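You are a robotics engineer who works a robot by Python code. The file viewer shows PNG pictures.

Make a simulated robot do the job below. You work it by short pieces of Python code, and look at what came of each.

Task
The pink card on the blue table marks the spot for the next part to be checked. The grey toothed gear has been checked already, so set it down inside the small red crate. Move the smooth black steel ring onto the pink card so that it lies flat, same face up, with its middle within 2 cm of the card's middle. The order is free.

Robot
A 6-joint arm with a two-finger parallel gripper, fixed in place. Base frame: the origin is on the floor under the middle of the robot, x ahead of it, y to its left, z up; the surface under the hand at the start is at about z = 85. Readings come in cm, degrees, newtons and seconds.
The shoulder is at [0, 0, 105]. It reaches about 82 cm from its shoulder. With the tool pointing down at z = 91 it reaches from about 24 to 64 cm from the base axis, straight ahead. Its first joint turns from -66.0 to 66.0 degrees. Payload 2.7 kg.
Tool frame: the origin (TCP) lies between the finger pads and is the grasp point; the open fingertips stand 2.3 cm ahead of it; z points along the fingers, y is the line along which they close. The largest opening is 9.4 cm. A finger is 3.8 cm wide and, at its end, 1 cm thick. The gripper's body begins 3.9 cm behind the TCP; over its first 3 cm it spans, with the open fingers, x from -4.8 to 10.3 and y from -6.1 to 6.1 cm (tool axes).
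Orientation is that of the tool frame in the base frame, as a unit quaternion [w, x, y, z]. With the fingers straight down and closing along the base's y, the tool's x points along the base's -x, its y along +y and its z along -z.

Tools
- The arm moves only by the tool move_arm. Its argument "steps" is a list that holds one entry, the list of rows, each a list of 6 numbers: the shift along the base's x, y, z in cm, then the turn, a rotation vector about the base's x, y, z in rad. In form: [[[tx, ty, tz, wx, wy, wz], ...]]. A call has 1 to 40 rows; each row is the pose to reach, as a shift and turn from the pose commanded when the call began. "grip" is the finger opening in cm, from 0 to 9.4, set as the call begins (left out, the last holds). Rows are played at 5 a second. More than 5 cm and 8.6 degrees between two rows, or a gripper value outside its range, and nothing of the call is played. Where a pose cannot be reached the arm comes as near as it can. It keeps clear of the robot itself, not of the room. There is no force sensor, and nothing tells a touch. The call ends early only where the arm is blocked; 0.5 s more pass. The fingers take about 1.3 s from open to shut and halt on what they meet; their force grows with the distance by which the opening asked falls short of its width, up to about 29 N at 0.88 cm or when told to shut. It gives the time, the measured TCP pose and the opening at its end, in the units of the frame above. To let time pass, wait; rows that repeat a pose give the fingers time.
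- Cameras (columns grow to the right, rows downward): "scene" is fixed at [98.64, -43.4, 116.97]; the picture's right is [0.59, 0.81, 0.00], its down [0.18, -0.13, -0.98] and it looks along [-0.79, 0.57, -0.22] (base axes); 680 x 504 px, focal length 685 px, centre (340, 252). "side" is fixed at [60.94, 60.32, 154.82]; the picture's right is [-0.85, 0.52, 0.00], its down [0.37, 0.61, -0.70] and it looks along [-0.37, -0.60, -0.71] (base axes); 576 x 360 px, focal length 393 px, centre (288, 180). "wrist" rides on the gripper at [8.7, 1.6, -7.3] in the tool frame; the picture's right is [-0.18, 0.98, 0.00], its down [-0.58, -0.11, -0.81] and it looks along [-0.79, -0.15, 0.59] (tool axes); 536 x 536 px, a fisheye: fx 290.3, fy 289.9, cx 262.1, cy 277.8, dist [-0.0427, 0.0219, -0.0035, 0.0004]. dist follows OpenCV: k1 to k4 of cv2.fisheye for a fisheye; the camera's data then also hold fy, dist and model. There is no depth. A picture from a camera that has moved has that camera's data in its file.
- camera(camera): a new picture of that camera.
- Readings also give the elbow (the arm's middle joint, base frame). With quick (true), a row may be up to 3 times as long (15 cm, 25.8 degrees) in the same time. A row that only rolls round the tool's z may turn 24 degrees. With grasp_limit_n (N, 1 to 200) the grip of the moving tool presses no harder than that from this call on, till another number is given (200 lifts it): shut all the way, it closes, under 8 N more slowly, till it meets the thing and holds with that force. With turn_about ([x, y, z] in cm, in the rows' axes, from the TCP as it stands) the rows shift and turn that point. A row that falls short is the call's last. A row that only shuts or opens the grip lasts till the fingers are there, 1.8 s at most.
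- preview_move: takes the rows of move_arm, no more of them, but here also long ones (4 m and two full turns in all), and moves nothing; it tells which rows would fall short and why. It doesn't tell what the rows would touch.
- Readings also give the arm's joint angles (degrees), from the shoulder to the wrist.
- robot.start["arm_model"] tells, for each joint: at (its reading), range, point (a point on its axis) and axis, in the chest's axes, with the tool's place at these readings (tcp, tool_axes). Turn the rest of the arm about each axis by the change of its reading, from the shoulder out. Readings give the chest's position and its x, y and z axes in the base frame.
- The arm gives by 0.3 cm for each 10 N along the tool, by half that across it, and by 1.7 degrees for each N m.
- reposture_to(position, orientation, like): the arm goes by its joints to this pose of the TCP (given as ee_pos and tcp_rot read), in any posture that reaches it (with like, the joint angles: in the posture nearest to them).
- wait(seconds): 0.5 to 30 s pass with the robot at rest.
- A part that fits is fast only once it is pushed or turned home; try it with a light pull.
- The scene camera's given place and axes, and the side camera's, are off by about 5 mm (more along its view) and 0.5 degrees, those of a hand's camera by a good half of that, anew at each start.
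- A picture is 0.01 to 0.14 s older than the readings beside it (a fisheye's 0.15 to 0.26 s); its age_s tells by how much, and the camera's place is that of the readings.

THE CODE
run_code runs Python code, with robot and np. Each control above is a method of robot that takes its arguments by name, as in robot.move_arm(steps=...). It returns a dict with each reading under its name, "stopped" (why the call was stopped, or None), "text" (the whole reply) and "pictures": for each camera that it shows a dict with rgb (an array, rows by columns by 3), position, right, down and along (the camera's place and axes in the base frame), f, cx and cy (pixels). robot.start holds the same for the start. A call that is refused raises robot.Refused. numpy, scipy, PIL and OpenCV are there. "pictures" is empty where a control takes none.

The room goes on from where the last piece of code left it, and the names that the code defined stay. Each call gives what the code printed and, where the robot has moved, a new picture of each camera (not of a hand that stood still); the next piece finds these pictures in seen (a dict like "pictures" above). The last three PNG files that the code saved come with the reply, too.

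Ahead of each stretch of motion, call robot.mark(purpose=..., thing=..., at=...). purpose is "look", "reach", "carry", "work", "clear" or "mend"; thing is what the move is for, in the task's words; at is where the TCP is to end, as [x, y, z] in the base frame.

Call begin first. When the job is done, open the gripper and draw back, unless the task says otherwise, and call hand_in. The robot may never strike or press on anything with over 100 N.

Request:
begin()

```text
The code runs in /workdir/runs/start0.
time_s: 0.0
ee_pos: [38.57, -27.07, 113.95]
tcp_rot: [0.0, 0.0, 1.0, 0.001]
grip_width: 9.42
joint angles: [29.0, 22.5, 0.0, 76.8, 0.0, 80.7, -29.0]
elbow: [12.96, -7.09, 133.48]
chest position: [-0.16, 0.03, 104.99]
chest axes: [[1.0, -0.0002, 0.0], [0.0002, 1.0, 0.0], [0.0, 0.0, 1.0]]
at 0 s; pictures: scene, wrist, side
```

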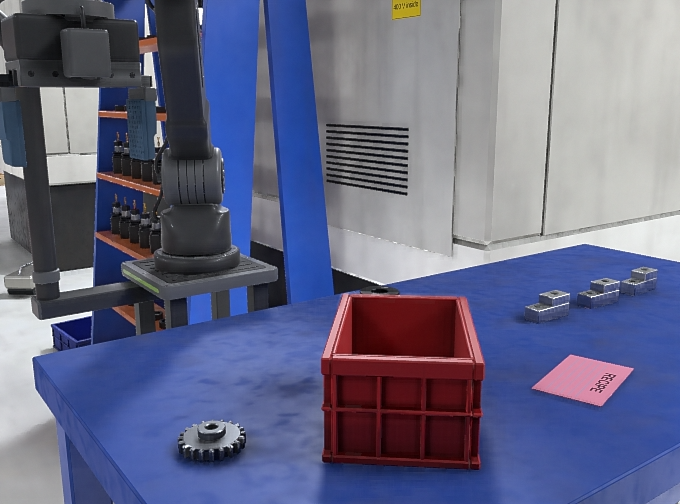

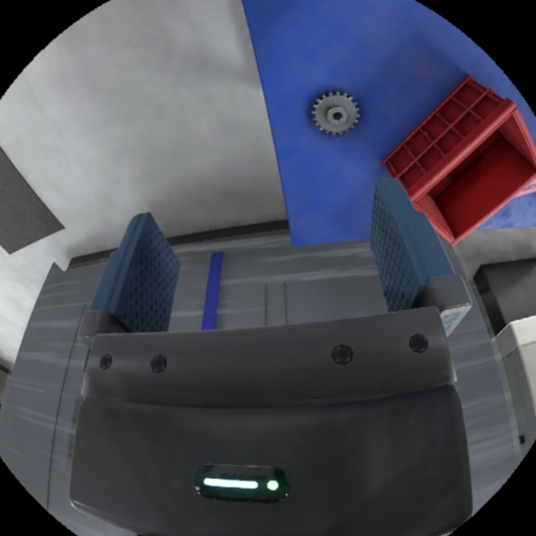

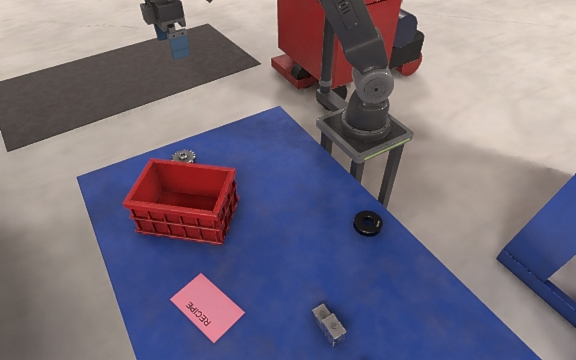

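```python
import numpy as np, cv2
from PIL import Image
st=robot.start
print({k:v for k,v in st.items() if k not in('pictures',)})
for n,p in st['pictures'].items():
    print(n,{k:v for k,v in p.items() if k!='rgb'})
P=st['pictures']
def crop(p,x0,y0,x1,y1,s,fn):
    im=Image.fromarray(p['rgb'][y0:y1,x0:x1]).resize(((x1-x0)*s,(y1-y0)*s),Image.BICUBIC); im.save(fn)
crop(P['scene'],150,260,680,504,2,'a.png')
crop(P['side'],100,130,420,360,4,'b.png')
crop(P['wrist'],280,50,536,260,4,'c.png')
```

```text
{'stopped': None, 'text': 'time_s: 0.0\nee_pos: [38.57, -27.07, 113.95]\ntcp_rot: [0.0, 0.0, 1.0, 0.001]\ngrip_width: 9.42\njoint angles: [29.0, 22.5, 0.0, 76.8, 0.0, 80.7, -29.0]\nelbow: [12.96, -7.09, 133.48]\nchest position: [-0.16, 0.03, 104.99]\nchest axes: [[1.0, -0.0002, 0.0], [0.0002, 1.0, 0.0], [0.0, 0.0, 1.0]]', 'time_s': 0.0, 'ee_pos': [38.57, -27.07, 113.95], 'tcp_rot': [0.0, 0.0, 1.0, 0.001], 'grip_width': 9.42, 'joint angles': [29.0, 22.5, 0.0, 76.8, 0.0, 80.7, -29.0], 'elbow': [12.96, -7.09, 133.48], 'chest position': [-0.16, 0.03, 104.99], 'chest axes': [[1.0, -0.0002, 0.0], [0.0002, 1.0, 0.0], [0.0, 0.0, 1.0]], 'arm_model': {'at': [29.01, 22.48, 0.0, 76.79, 0.01, 80.72, -28.98], 'range': [[-64.0, 64.0], [-84.0, 118.0], [0.0, 0.0], [2.0, 147.0], [-164.0, 164.0], [-115.0, 115.0], [-172.0, 172.0]], 'point': [[0.0, 0.0, -11.7], [0.0, 0.0, 0.0], [3.21, -1.78, 8.87], [12.98, -7.2, 28.49], [22.22, -12.32, 29.62], [38.64, -26.99, 26.11], [38.64, -26.98, 19.61]], 'axis': [[0.0, 0.0, -1.0], [0.4849, 0.8746, 0.0], [0.0, 0.0, 0.0], [0.4849, 0.8746, 0.0], [0.8631, -0.4786, -0.1612], [0.4849, 0.8746, 0.0001], [0.0001, 0.0001, -1.0]], 'slides': [False, False, False, False, False, False, False], 'tcp': [38.64, -26.98, 8.91], 'tool_axes': [[-1.0, 0.0005, -0.0001], [0.0005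, 1.0, 0.0001], [0.0001, 0.0001, -1.0]]}}
scene {'position': array([ 98.64, -43.4 , 116.97]), 'right': array([0.5858, 0.8105, 0.    ]), 'down': array([ 0.1797, -0.1298, -0.9751]), 'along': array([-0.7903,  0.5712, -0.2217]), 'f': 684.7, 'cx': 340.0, 'cy': 252.0, 'age_s': 0.077}
wrist {'position': array([ 29.83, -25.46, 121.29]), 'right': array([0.1829, 0.9832, 0.0011]), 'down': array([ 0.5807, -0.1089,  0.8068]), 'along': array([ 0.7934, -0.1469, -0.5909]), 'f': 290.3, 'cx': 262.1, 'cy': 277.8, 'fy': 289.9, 'dist': array([-0.0427,  0.0219, -0.0035,  0.0004]), 'model': 'fisheye', 'age_s': 0.215}
side {'position': array([ 60.94,  60.32, 154.82]), 'right': array([-0.8522,  0.5233,  0.    ]), 'down': array([ 0.3717,  0.6053, -0.7038]), 'along': array([-0.3683, -0.5998, -0.7104]), 'f': 392.8, 'cx': 288.0, 'cy': 180.0, 'age_s': 0.086}
at 0 s; pictures: a.png, b.png, c.png
```

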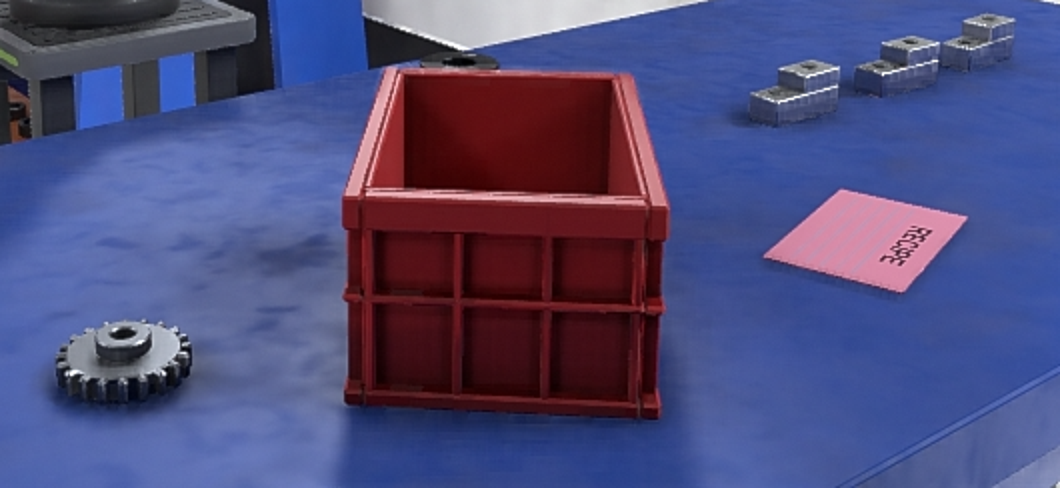

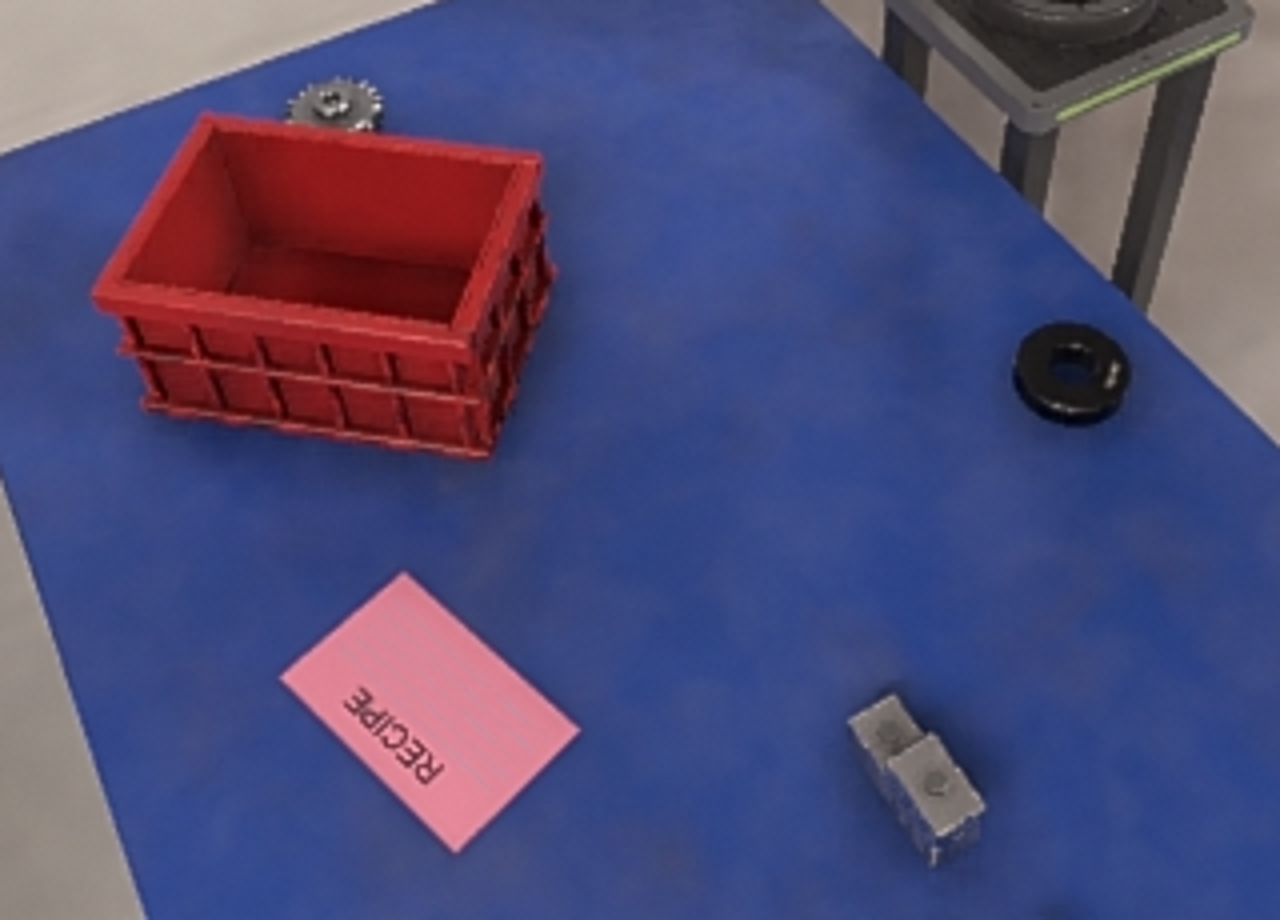

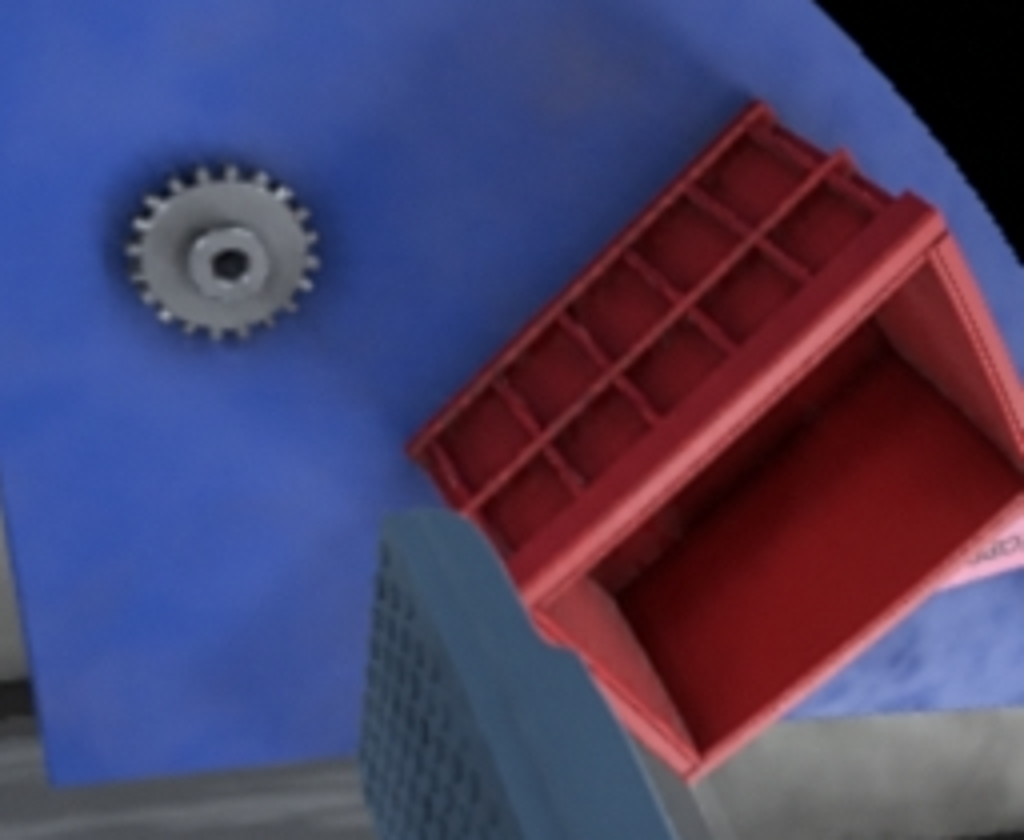

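```python
def ray(p,u,v):
    if p.get('model')=='fisheye':
        K=np.array([[p['f'],0,p['cx']],[0,p['fy'],p['cy']],[0,0,1]])
        xd=(u-p['cx'])/p['f']; yd=(v-p['cy'])/p['fy']; td=np.hypot(xd,yd); k=p['dist']; t=td
        for i in range(20):
            t=t-(t*(1+k[0]*t**2+k[1]*t**4+k[2]*t**6+k[3]*t**8)-td)/(1+3*k[0]*t**2+5*k[1]*t**4+7*k[2]*t**6+9*k[3]*t**8)
        d=np.cos(t)*p['along']+np.sin(t)*(xd*p['right']+yd*p['down'])/max(td,1e-9)
    else:
        d=p['along']+(u-p['cx'])/p['f']*p['right']+(v-p['cy'])/p['f']*p['down']
    return np.array(p['position'],float),d/np.linalg.norm(d)
def proj(p,X):
    d=np.array(X,float)-p['position']; x,y,z=d@p['right'],d@p['down'],d@p['along']
    if p.get('model')=='fisheye':
        r=np.hypot(x,y); t=np.arctan2(r,z); k=p['dist']; td=t*(1+k[0]*t**2+k[1]*t**4+k[2]*t**6+k[3]*t**8)
        return np.array([p['cx']+p['f']*td*x/r,p['cy']+p['fy']*td*y/r])
    return np.array([p['cx']+p['f']*x/z,p['cy']+p['f']*y/z])
def onz(p,u,v,z):
    o,d=ray(p,u,v); return o+d*(z-o[2])/d[2]
def tri(*rs):
    A=np.zeros((3,3));b=np.zeros(3)
    for o,d in rs:
        M=np.eye(3)-np.outer(d,d);A+=M;b+=M@o
    X=np.linalg.solve(A,b)
    return X.round(2),[round(float(np.linalg.norm(np.cross(X-o,d))),2) for o,d in rs]
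S=lambda x,y: ray(P['scene'],150+x/2,260+y/2)
D=lambda x,y: ray(P['side'],100+x/4,130+y/4)
W=lambda x,y: ray(P['wrist'],280+x/4,50+y/4)
print('card')
for s,d in [((763,257),(404,571)),((842,190),(581,730)),((968,216),(456,853)),((903,293),(279,679))]:
    print(tri(S(*s),D(*d)))
print('crate top')
print(tri(S(343,197),D(204,116),W(520,600)))
print(tri(S(668,207),D(93,295),W(695,778)))
print(tri(S(632,74),D(472,338)))
print(tri(S(386,68),D(543,154),W(942,218)))
print('crate bot')
print(tri(S(345,403),W(408,450)))
print(tri(S(660,417),D(142,407)))
print('gear hub top',tri(S(124,332),D(333,99),W(230,263)),tri(S(124,332),W(230,263)))
print('ring top',tri(S(460,60),D(1073,363)))
for z in (85,86,87):print(onz(P['side'],100+1073/4,130+363/4,z))
```

```text
card
(array([53.77, 15.08, 85.47]), [0.11, 0.11])
(array([50.06, 27.26, 85.44]), [0.12, 0.12])
(array([57.3 , 29.48, 85.55]), [0.04, 0.04])
(array([61.07, 17.37, 85.44]), [0.02, 0.02])
crate top
(array([ 52.55, -11.64,  95.07]), [0.45, 0.42, 0.58])
(array([61.74, -1.52, 95.15]), [0.27, 0.18, 0.28])
(array([46.96, 11.13, 95.17]), [0.26, 0.26])
(array([37.97,  1.07, 95.25]), [0.33, 0.07, 0.33])
crate bot
(array([ 52.83, -11.94,  85.3 ]), [0.27, 0.27])
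(array([62.03, -2.04, 85.47]), [0.11, 0.11])
gear hub top (array([ 44.18, -18.73,  87.13]), [0.09, 0.09, 0.09]) (array([ 44.18, -18.68,  87.04]), [0.06, 0.06])
ring top (array([17.37, 23.13, 86.98]), [0.06, 0.06])
[16.03590217 21.98890362 85.        ]
[16.67904307 22.53790242 86.        ]
[17.32218398 23.08690122 87.        ]
at 0 s; pictures: none, as the robot has not moved
```

```python
def crop2(p,x0,y0,x1,y1,s,fn,gam=1.0):
    a=p['rgb'][y0:y1,x0:x1].astype(float)/255
    a=(a**gam*255).astype(np.uint8)
    im=Image.fromarray(a).resize(((x1-x0)*s,(y1-y0)*s),Image.BICUBIC); im.save(fn)
crop2(P['scene'],0,0,200,200,5,'a.png',0.6)
crop2(P['side'],120,0,220,70,10,'b.png',0.6)
crop2(P['side'],115,145,250,250,8,'c.png',0.8)
```

```text
at 0 s; pictures: a.png, b.png, c.png
```

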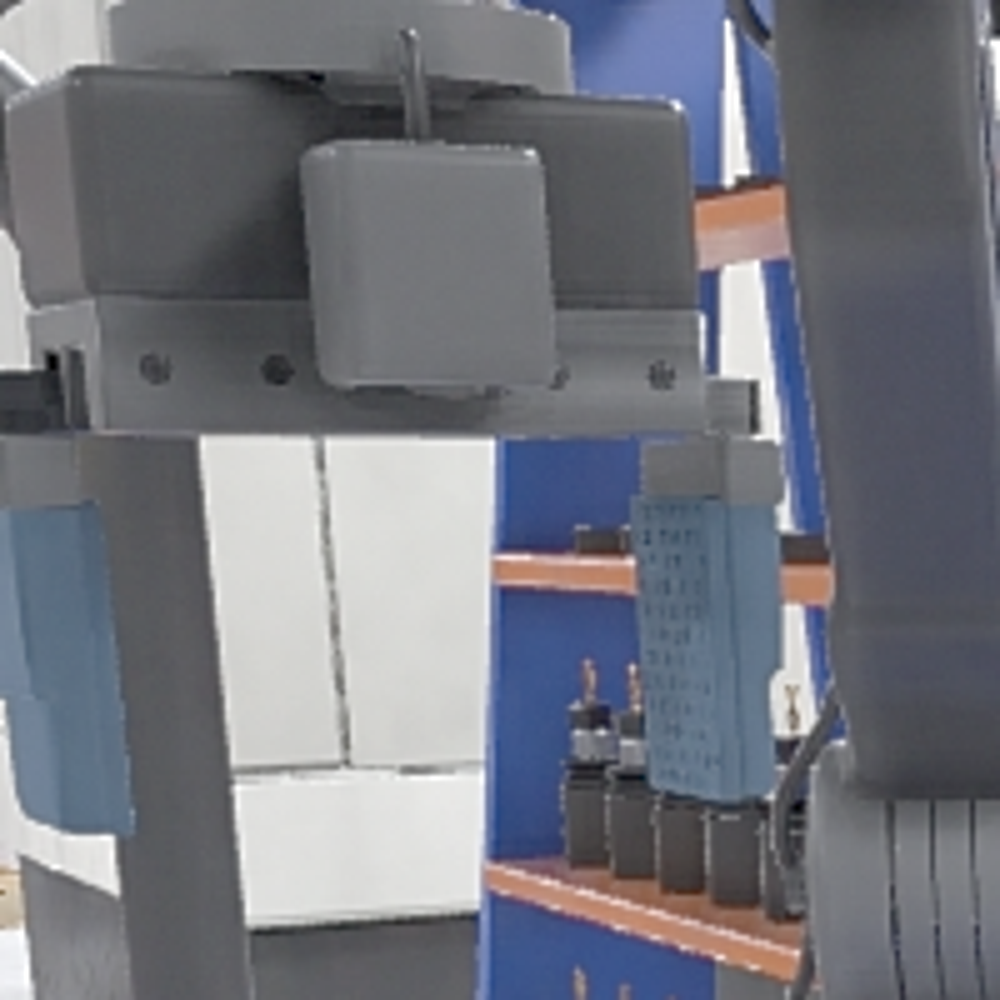

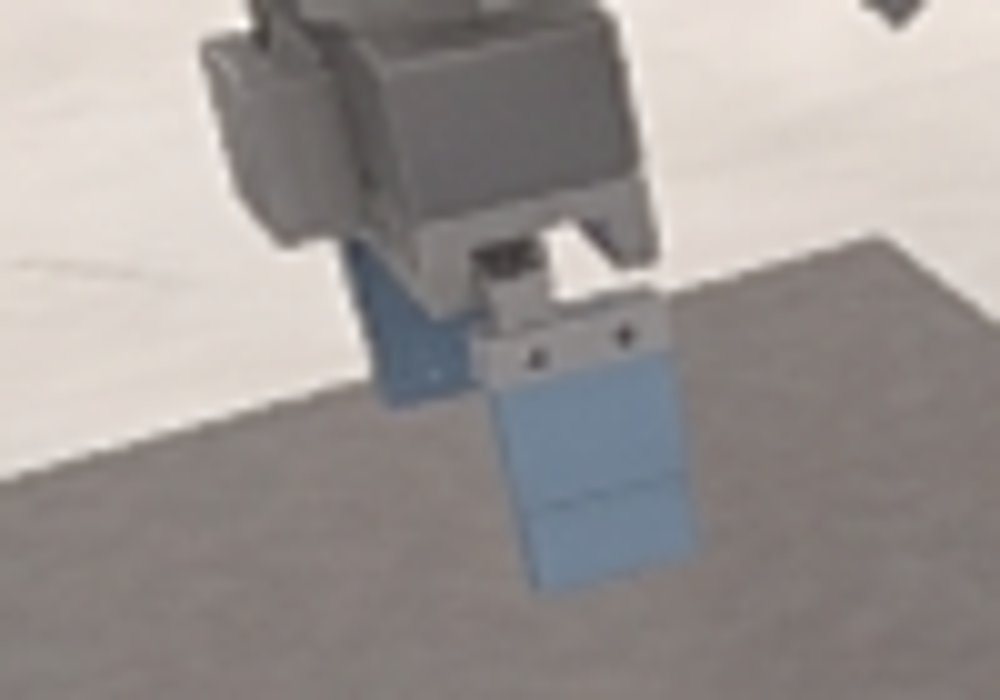

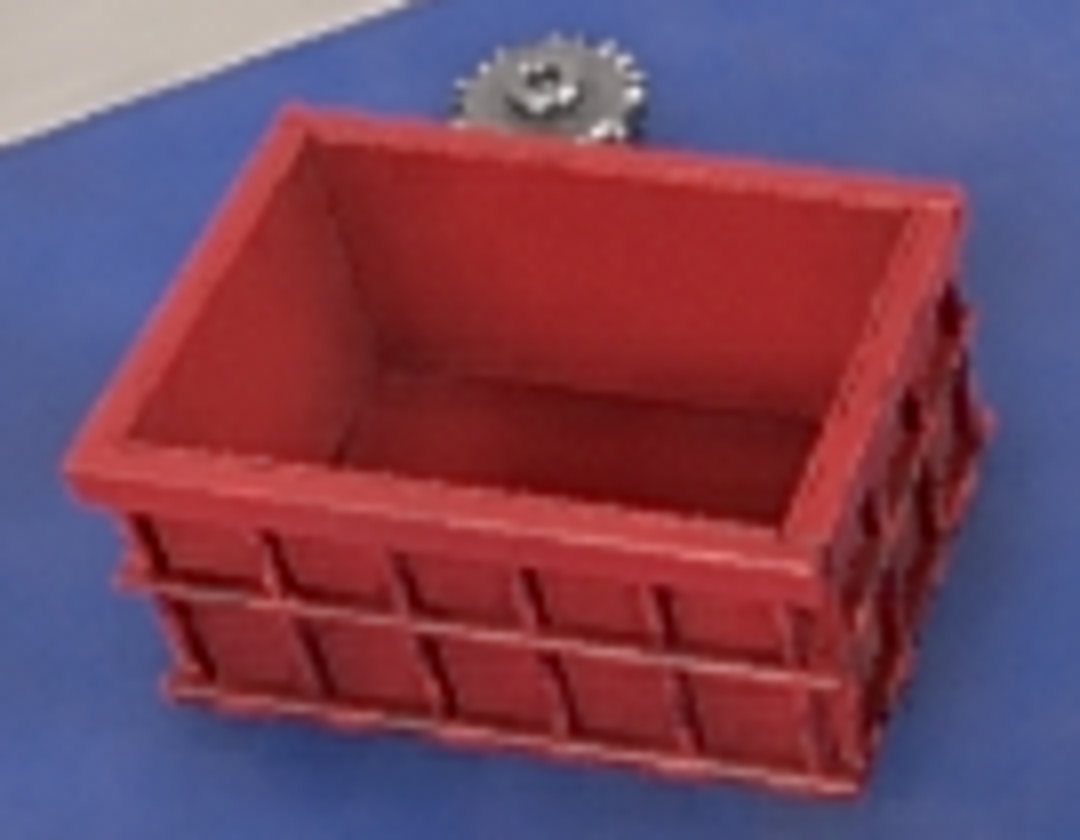

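```python
crop2(P['scene'],165,405,265,475,10,'a.png',0.8)
crop2(P['side'],340,200,395,245,16,'b.png',0.6)
inn=[onz(P['side'],115+x/8,145+y/8,95.2) for x,y in [(308,142),(908,212),(780,530),(127,440)]]
out=[onz(P['side'],115+x/8,145+y/8,95.2) for x,y in [(285,103),(962,190),(820,568),(65,463)]]
for q in (inn,out):
    q=np.array(q);print(q.round(2),q.mean(0))
    for i in range(4):
        d=q[(i+1)%4]-q[i];print(np.linalg.norm(d).round(2),np.degrees(np.arctan2(d[1],d[0])).round(1))
print('floor corner',tri(ray(P['side'],115+385/8,145+368/8),(inn[0],np.array([0,0,1.]))))
print('floor corner wrist',tri(W(625,592),(inn[0],np.array([0,0,1.]))))
print((proj(P['side'],P['wrist']['position'])-[120,0])*10)
for t in [(10.3,1.6,-7),(10.3,3,-7),(9,3,-6),(9,3,-5.5),(0,6.1,-3.9),(1.9,5.7,2.3),(-1.9,5.7,2.3),(-4.8,1.8,-4.8)]:
    X=np.array([38.57-t[0],-27.07+t[1],113.95-t[2]])
    print(t,((proj(P['side'],X)-[120,0])*10).round(),(proj(P['scene'],X)*5).round())
```

```text
[[ 52.8  -10.36  95.2 ]
 [ 39.73   0.96  95.2 ]
 [ 47.33   9.58  95.2 ]
 [ 60.26  -1.86  95.2 ]] [50.03114969 -0.42138737 95.2       ]
17.28 139.1
11.49 48.6
17.27 -41.5
11.31 -131.3
[[ 52.83 -12.29  95.2 ]
 [ 38.09   0.94  95.2 ]
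 [ 46.99  11.21  95.2 ]
 [ 61.82  -1.9   95.2 ]] [49.93429441 -0.50892147 95.2       ]
19.81 138.1
13.59 49.1
19.79 -41.5
13.73 -130.9
floor corner (array([ 52.77, -10.36,  85.95]), [0.03, 0.03])
floor corner wrist (array([51.91, -9.28, 96.52]), [1.4, 1.4])
[847.70251616  -6.55197028]
(10.3, 1.6, -7) [915.  -5.] [294. 267.]
(10.3, 3, -7) [941.  16.] [370. 269.]
(9, 3, -6) [893.  74.] [393. 321.]
(9, 3, -5.5) [896.  97.] [396. 348.]
(0, 6.1, -3.9) [572. 314.] [731. 430.]
(1.9, 5.7, 2.3) [702. 555.] [693. 779.]
(-1.9, 5.7, 2.3) [540. 599.] [770. 794.]
(-4.8, 1.8, -4.8) [276. 249.] [571. 365.]
at 0 s; pictures: a.png, b.png
```

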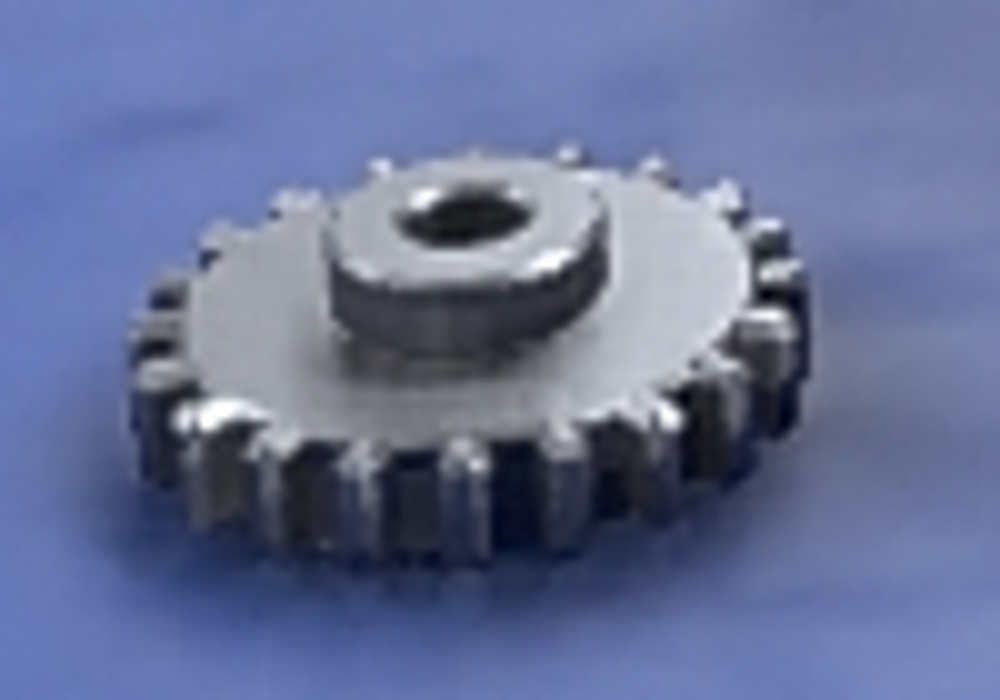

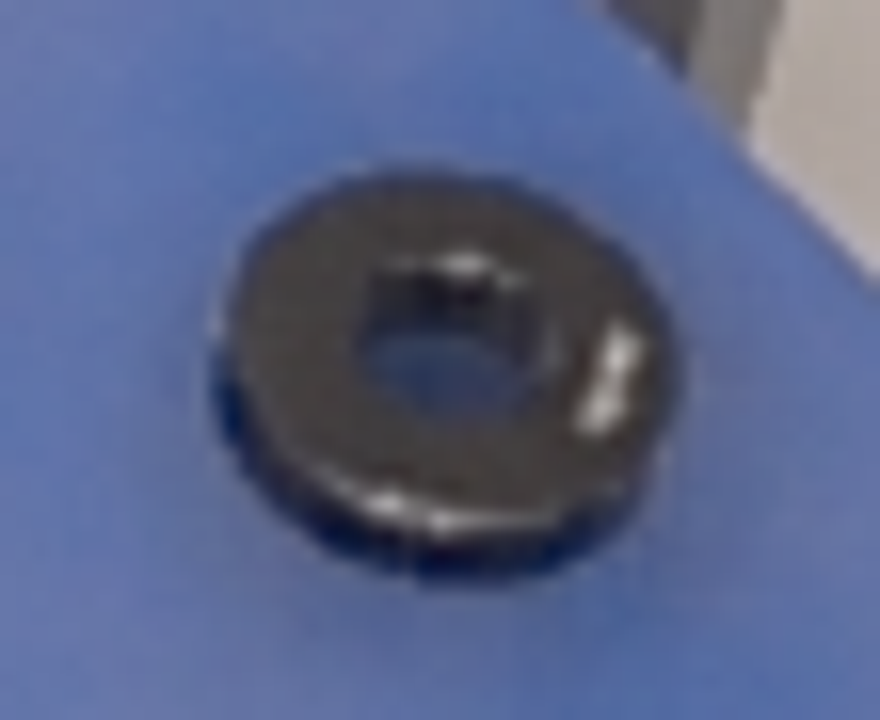

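```python
from scipy.spatial.transform import Rotation as R
from scipy.interpolate import CubicSpline
cmd={'p':np.array(st['ee_pos'],float),'yaw':0.0}
def rows_for(pts,yaw=None,v=14.,w=35.,nmin=3,smooth=0):
    # path through pts (corners rounded as a Bezier if smooth), eased in and out
    p0=cmd['p']; Q=np.array([p0]+[np.array(p,float) for p in pts])
    t=np.linspace(0,1,400)
    if smooth:
        from scipy.interpolate import BSpline
        k=min(smooth,len(Q)-1); kn=np.r_[[0]*k,np.linspace(0,1,len(Q)-k+1),[1]*k]
        C=BSpline(kn,Q,k)(t)
    else:
        C=np.array([np.interp(t*(len(Q)-1),np.arange(len(Q)),Q[:,i]) for i in range(3)]).T
    s=np.r_[0,np.cumsum(np.linalg.norm(np.diff(C,axis=0),axis=1))]
    dy=0 if yaw is None else yaw-cmd['yaw']
    n=int(min(40,max(nmin,np.ceil(5*s[-1]/v),np.ceil(5*abs(dy)/w))))
    u=np.arange(1,n+1)/n; e=0.5-0.5*np.cos(np.pi*u)
    rows=[]
    for a in e:
        p=np.array([np.interp(a*s[-1],s,C[:,i]) for i in range(3)])
        rows.append([*map(float,(p-p0).round(3)),0.,0.,float(np.radians(dy*a))])
    return rows
def show(r):
    print({k:r[k] for k in('time_s','ee_pos','tcp_rot','grip_width','joint angles','stopped')})
def go(pts,yaw=None,grip=None,v=14.,w=35.,nmin=3,smooth=0,**kw):
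    rows=rows_for(pts,yaw,v,w,nmin,smooth)
    if grip is not None: kw['grip']=grip
    r=robot.move_arm(steps=[rows],**kw)
    cmd['p']=np.array(pts[-1],float)
    if yaw is not None: cmd['yaw']=yaw
    show(r); return r
tgt=[44.2,-18.7,92.5]
print(robot.preview_move(steps=[rows_for([[44.2,-18.7,103],tgt],48.5,smooth=2,v=12)])['text'])
robot.mark(purpose='reach',thing='grey toothed gear',at=tgt)
r=go([[44.2,-18.7,103],tgt],48.5,smooth=2,v=12)
print(r['text'])
```

```text
every row is in reach
{'time_s': 2.7, 'ee_pos': [44.15, -18.65, 92.28], 'tcp_rot': [-0.001, -0.411, 0.912, -0.001], 'grip_width': 9.42, 'joint angles': [17.1, 37.8, 0.0, 93.5, -0.1, 48.7, -65.5], 'stopped': None}
time_s: 2.7
ee_pos: [44.15, -18.65, 92.28]
tcp_rot: [-0.001, -0.411, 0.912, -0.001]
grip_width: 9.42
joint angles: [17.1, 37.8, 0.0, 93.5, -0.1, 48.7, -65.5]
elbow: [20.74, -6.41, 128.35]
joints allow a turn about the tool's z of: [230.0, -100.0]
chest position: [-0.16, 0.03, 104.99]
chest axes: [[1.0, 0.0, 0.0], [0.0, 1.0, 0.0], [0.0, 0.0, 1.0]]
at 3 s; pictures: scene, wrist, side
```

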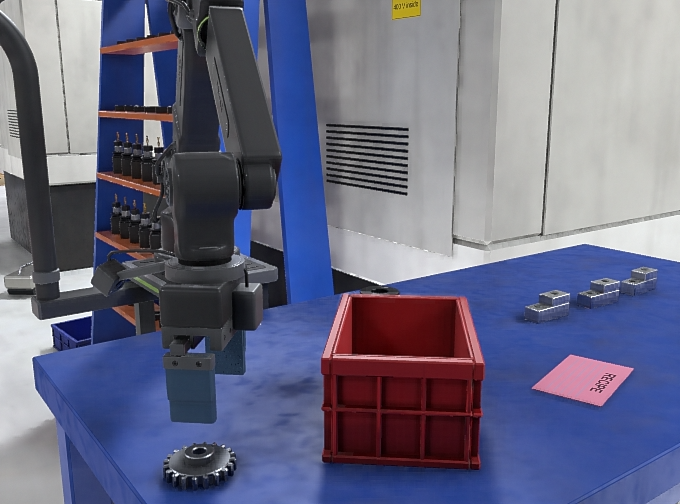

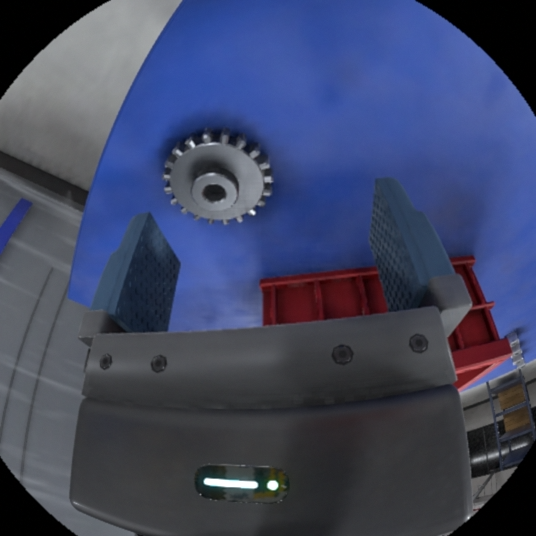

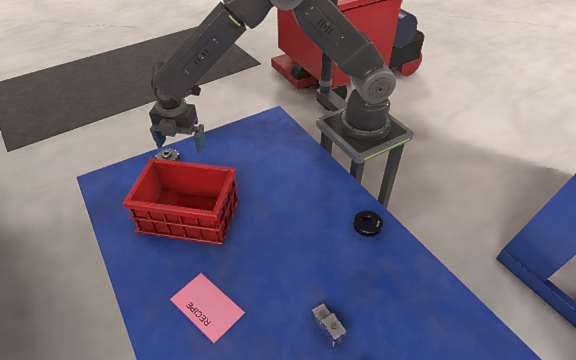

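```python
A=dict(seen)
B={n:robot.camera(camera=n)['pictures'][n] for n in('scene','wrist','side')}
for n in B:
    d=np.abs(cv2.GaussianBlur(A[n]['rgb'].astype(float),(0,0),1.5)-cv2.GaussianBlur(B[n]['rgb'].astype(float),(0,0),1.5)).max(2)
    print(n,d.max(),(d>25).sum())
crop2(B['scene'],80,230,330,504,4,'a.png',0.7)
crop2(B['wrist'],140,110,300,240,6,'b.png',0.8)
crop2(B['side'],135,85,235,175,10,'c.png',0.7)
print({k:v for k,v in B['wrist'].items() if k!='rgb'})
```

```text
scene 110.10383060133586 1843
wrist 168.99472287684398 12734
side 46.21538959608954 35
{'position': array([ 37.19, -24.21,  99.67]), 'right': array([-0.6144,  0.789 , -0.0014]), 'down': array([0.4658, 0.3642, 0.8064]), 'along': array([ 0.6368,  0.4948, -0.5912]), 'f': 290.3, 'cx': 262.1, 'cy': 277.8, 'fy': 289.9, 'dist': array([-0.0427,  0.0219, -0.0035,  0.0004]), 'model': 'fisheye', 'age_s': 0.218}
at 3 s; pictures: a.png, b.png, c.png
```

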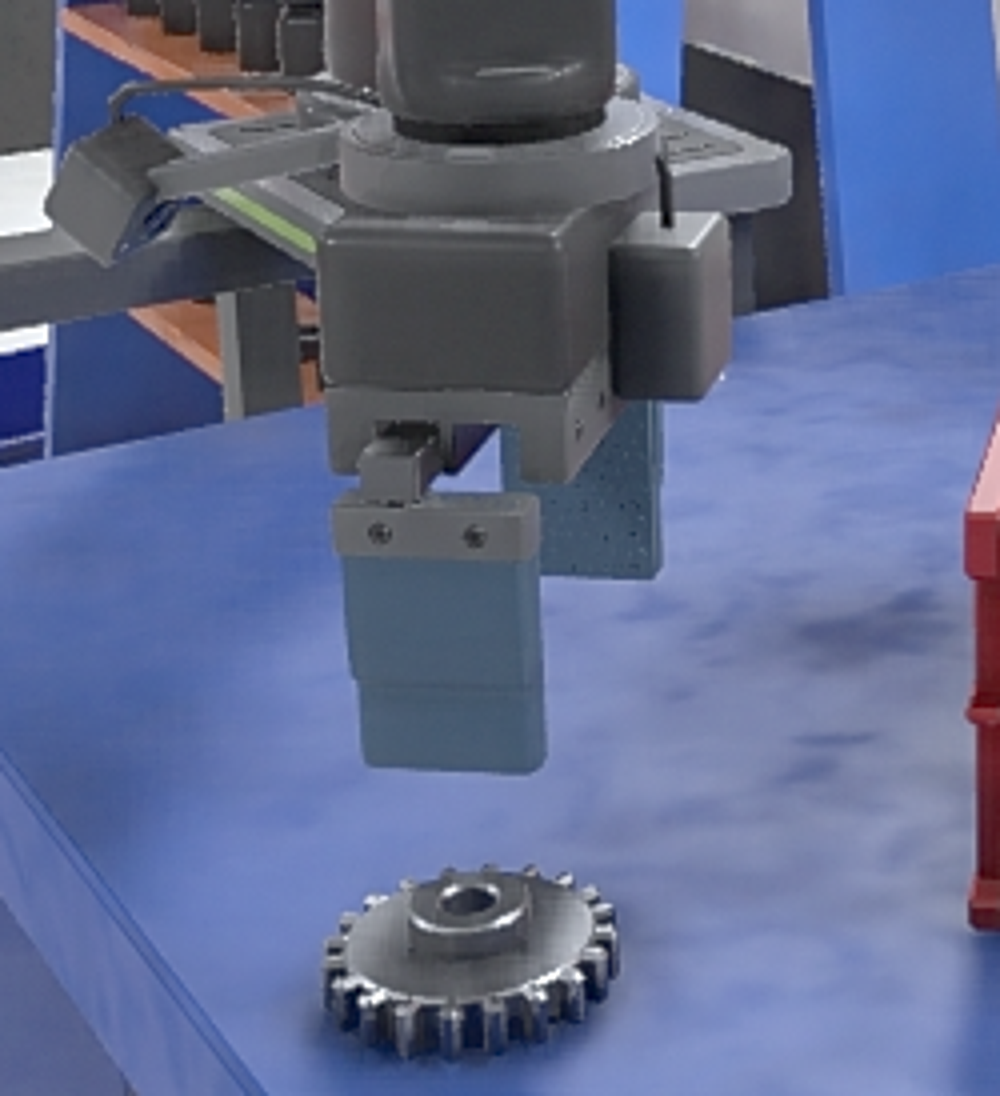

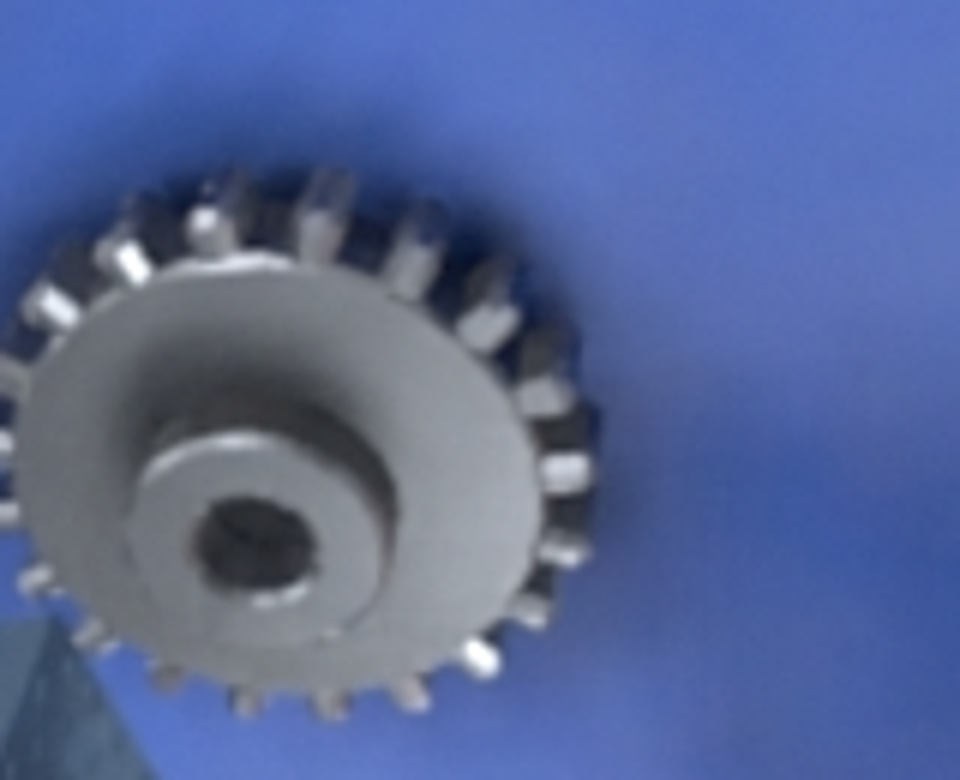

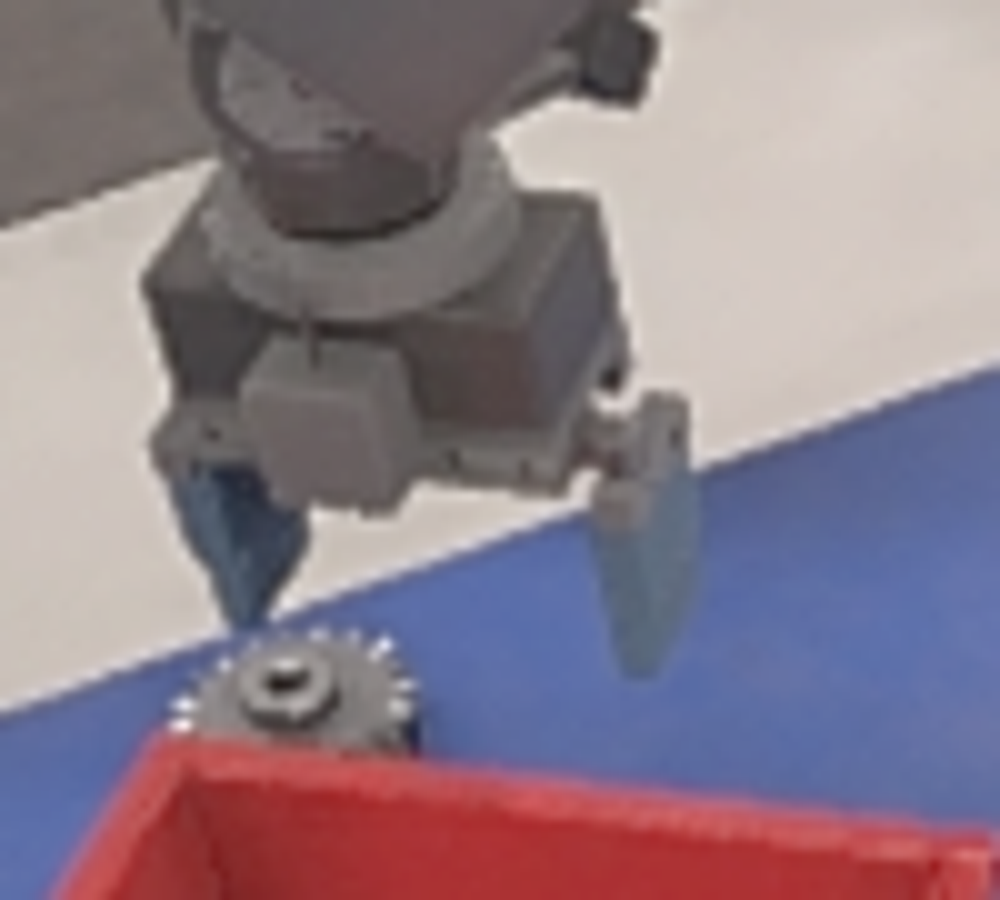

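```python
C={n:robot.camera(camera=n)['pictures'][n] for n in('scene','wrist','side')}
def diff(A,B):
    for n in B:
        d=np.abs(cv2.GaussianBlur(A[n]['rgb'].astype(float),(0,0),1.5)-cv2.GaussianBlur(B[n]['rgb'].astype(float),(0,0),1.5)).max(2)
        print(n,d.max().round(),(d>25).sum())
diff(B,C)
crop2(C['scene'],145,425,245,504,10,'a.png',0.7)
crop2(C['wrist'],110,120,270,250,6,'b.png',0.8)
Image.fromarray(C['wrist']['rgb']).resize((1072,1072),Image.BICUBIC).save('c.png')
```

```text
scene 2.0 0
wrist 27.0 2402
side 2.0 0
at 3 s; pictures: a.png, b.png, c.png
```

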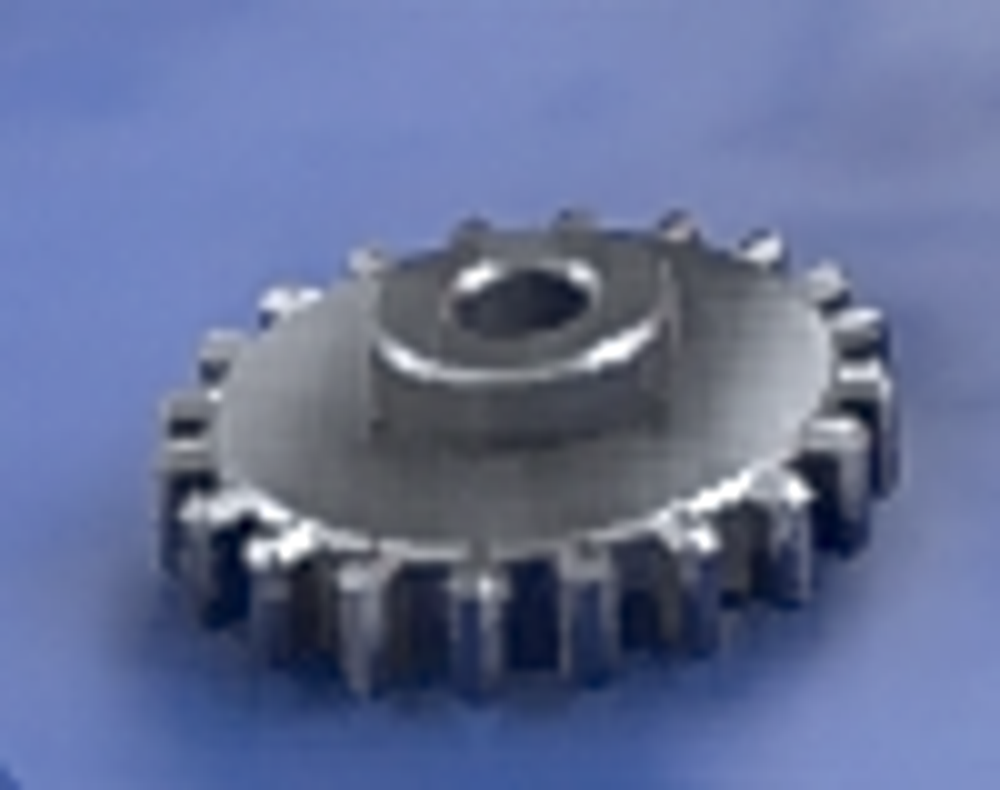

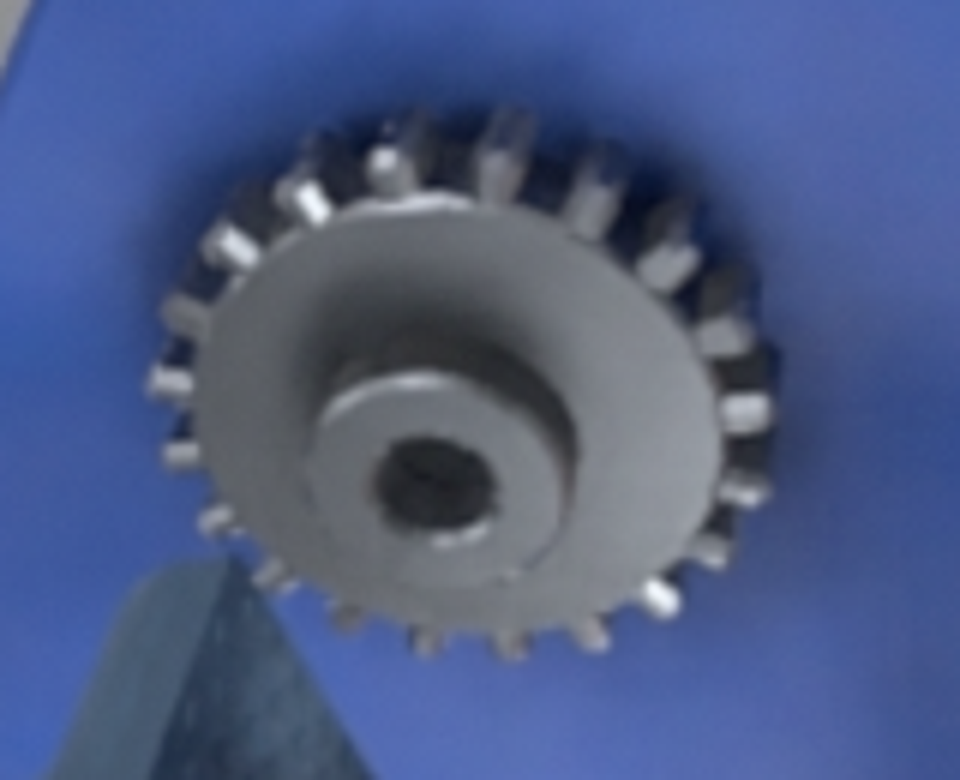

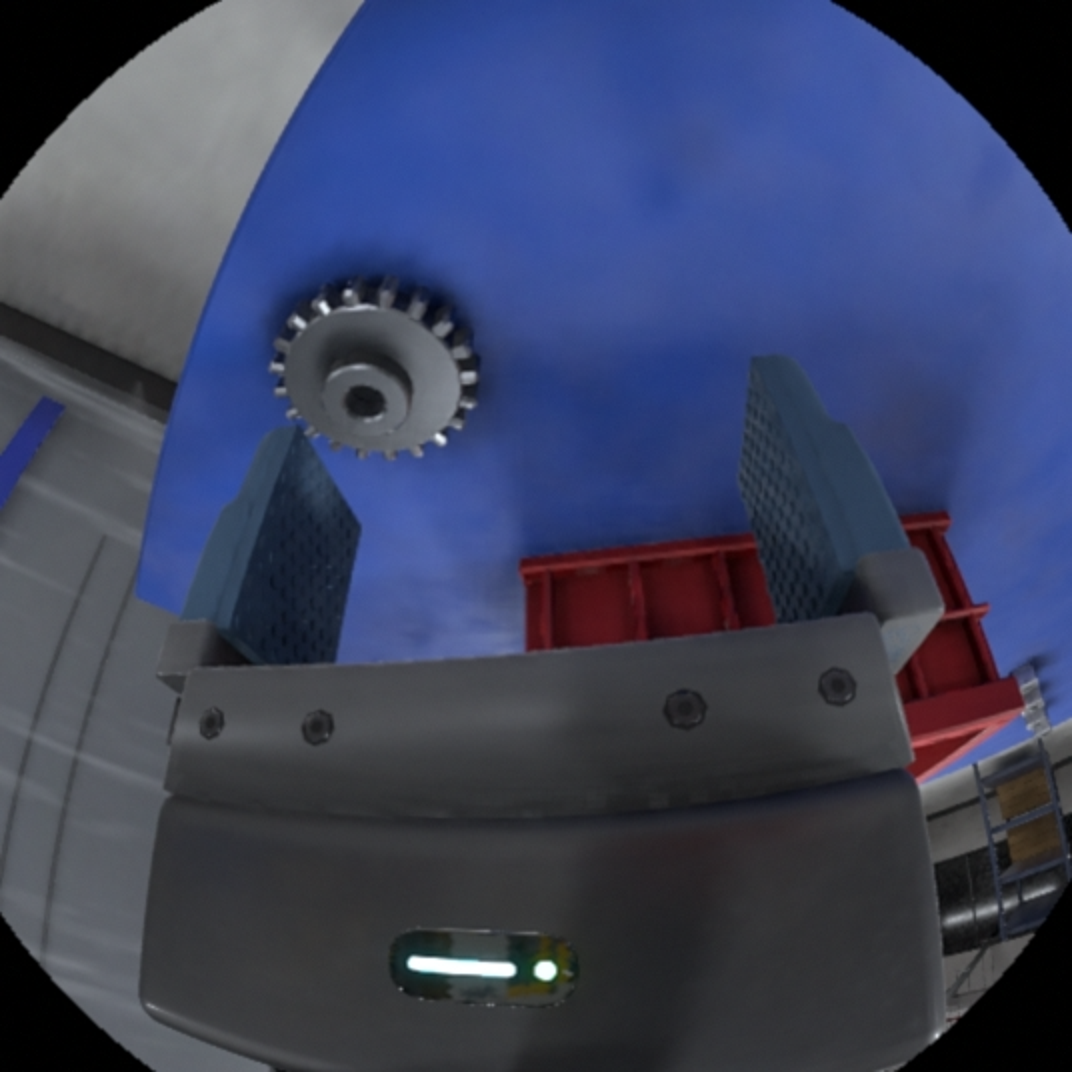

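```python
rs=ray(C['scene'],145+52.3,425+30.2); rw=ray(C['wrist'],110+436/6,120+487/6); rd=ray(C['side'],135+28.6,85+68.0)
print(tri(rs,rw,rd),tri(rs,rw),tri(rd,rw),tri(rs,rd))
def toolR(r):
    q=r['tcp_rot']; return R.from_quat([q[1],q[2],q[3],q[0]]).as_matrix()
rr=robot.camera(camera='scene'); print(rr['text'])
Rt=toolR(r); pt=np.array(r['ee_pos'])
for t in [(1.9,-5.7,2.3),(-1.9,-5.7,2.3),(-1.9,4.7,2.3),(1.9,4.7,2.3),(1.9,-4.7,2.3),(-1.9,-4.7,2.3)]:
    X=pt+Rt@np.array(t)
    print(t,'scene',((proj(C['scene'],X)-[80,230])*4).round(),'wrist',(proj(C['wrist'],X)*2).round(),'side',((proj(C['side'],X)-[135,85])*10).round())
# crate bottom corners from both wrist views
print(tri(W(408,450),ray(C['wrist'],521/2,562/2)))
print(tri(W(760,100),ray(C['wrist'],947/2,513/2)))
print(tri(W(942,218),ray(C['wrist'],1020/2,700/2)))
# camera's lowest corner, hand profile in the plane y_tool=const
def onplane(p,u,v,yt):
    o,d=ray(p,u,v); o2=Rt.T@(o-pt); d2=Rt.T@d; return (o2+d2*(yt-o2[1])/d2[1]).round(2)
for nm,(x,y),yt in [('cam low',(108,264),0.1),('cam out',(47,205),0.1),('bracket',(160,197),0.9),('bracket2',(340,165),0.5),('box',(700,402),-1.8),('box far',(728,376),1.8),('body',(570,482),-5),('body',(332,472),-5)]:
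    print(nm,onplane(C['scene'],80+x/4,230+y/4,yt))
```

```text
(array([ 48.1 , -21.92,  87.01]), [0.13, 0.36, 0.33]) (array([ 47.9 , -21.77,  86.82]), [0.15, 0.15]) (array([ 48.06, -21.82,  87.14]), [0.33, 0.33]) (array([ 48.31, -22.14,  87.11]), [0.07, 0.07])
taken
(1.9, -5.7, 2.3) scene [362. 776.] wrist [273. 425.] side [281. 546.]
(-1.9, -5.7, 2.3) scene [538. 784.] wrist [337. 525.] side [222. 641.]
(-1.9, 4.7, 2.3) scene [654. 588.] wrist [728. 477.] side [617. 689.]
(1.9, 4.7, 2.3) scene [504. 581.] wrist [739. 352.] side [667. 591.]
(1.9, -4.7, 2.3) scene [378. 754.] wrist [309. 416.] side [318. 550.]
(-1.9, -4.7, 2.3) scene [551. 763.] wrist [369. 521.] side [260. 646.]
(array([ 53.32, -11.65,  84.98]), [0.17, 0.17])
(array([37.87,  1.63, 85.14]), [0.03, 0.03])
(array([38.06,  2.01, 94.75]), [0.12, 0.12])
cam low [ 9.35  0.1  -7.  ]
cam out [10.68  0.1  -8.35]
bracket [ 8.37  0.9  -8.39]
bracket2 [ 3.94  0.5  -9.37]
box [-4.67 -1.8  -4.89]
box far [-4.51  1.8  -4.26]
body [-2.63 -5.   -4.19]
body [ 2.44 -5.   -4.2 ]
at 3 s; pictures: none, as the robot has not moved
```

```python
cmd['p']=np.array(r['ee_pos'],float)
tgt=[48.0,-21.8,87.6]
robot.mark(purpose='reach',thing='grey toothed gear',at=tgt)
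r=go([[48.0,-21.8,92.3],[48.0,-21.8,91],tgt],smooth=3,v=6)
C={n:robot.camera(camera=n)['pictures'][n] for n in('scene','wrist','side')}
crop2(C['scene'],120,384,280,504,6,'a.png',0.7)
Image.fromarray(C['wrist']['rgb']).resize((1072,1072),Image.BICUBIC).save('c.png')
```

```text
{'time_s': 4.9, 'ee_pos': [48.21, -21.73, 87.81], 'tcp_rot': [-0.001, -0.41, 0.912, -0.001], 'grip_width': 9.42, 'joint angles': [19.0, 50.0, 0.0, 79.9, -0.1, 50.1, -67.3], 'stopped': None}
at 5 s; pictures: scene, wrist, side, a.png, c.png
```

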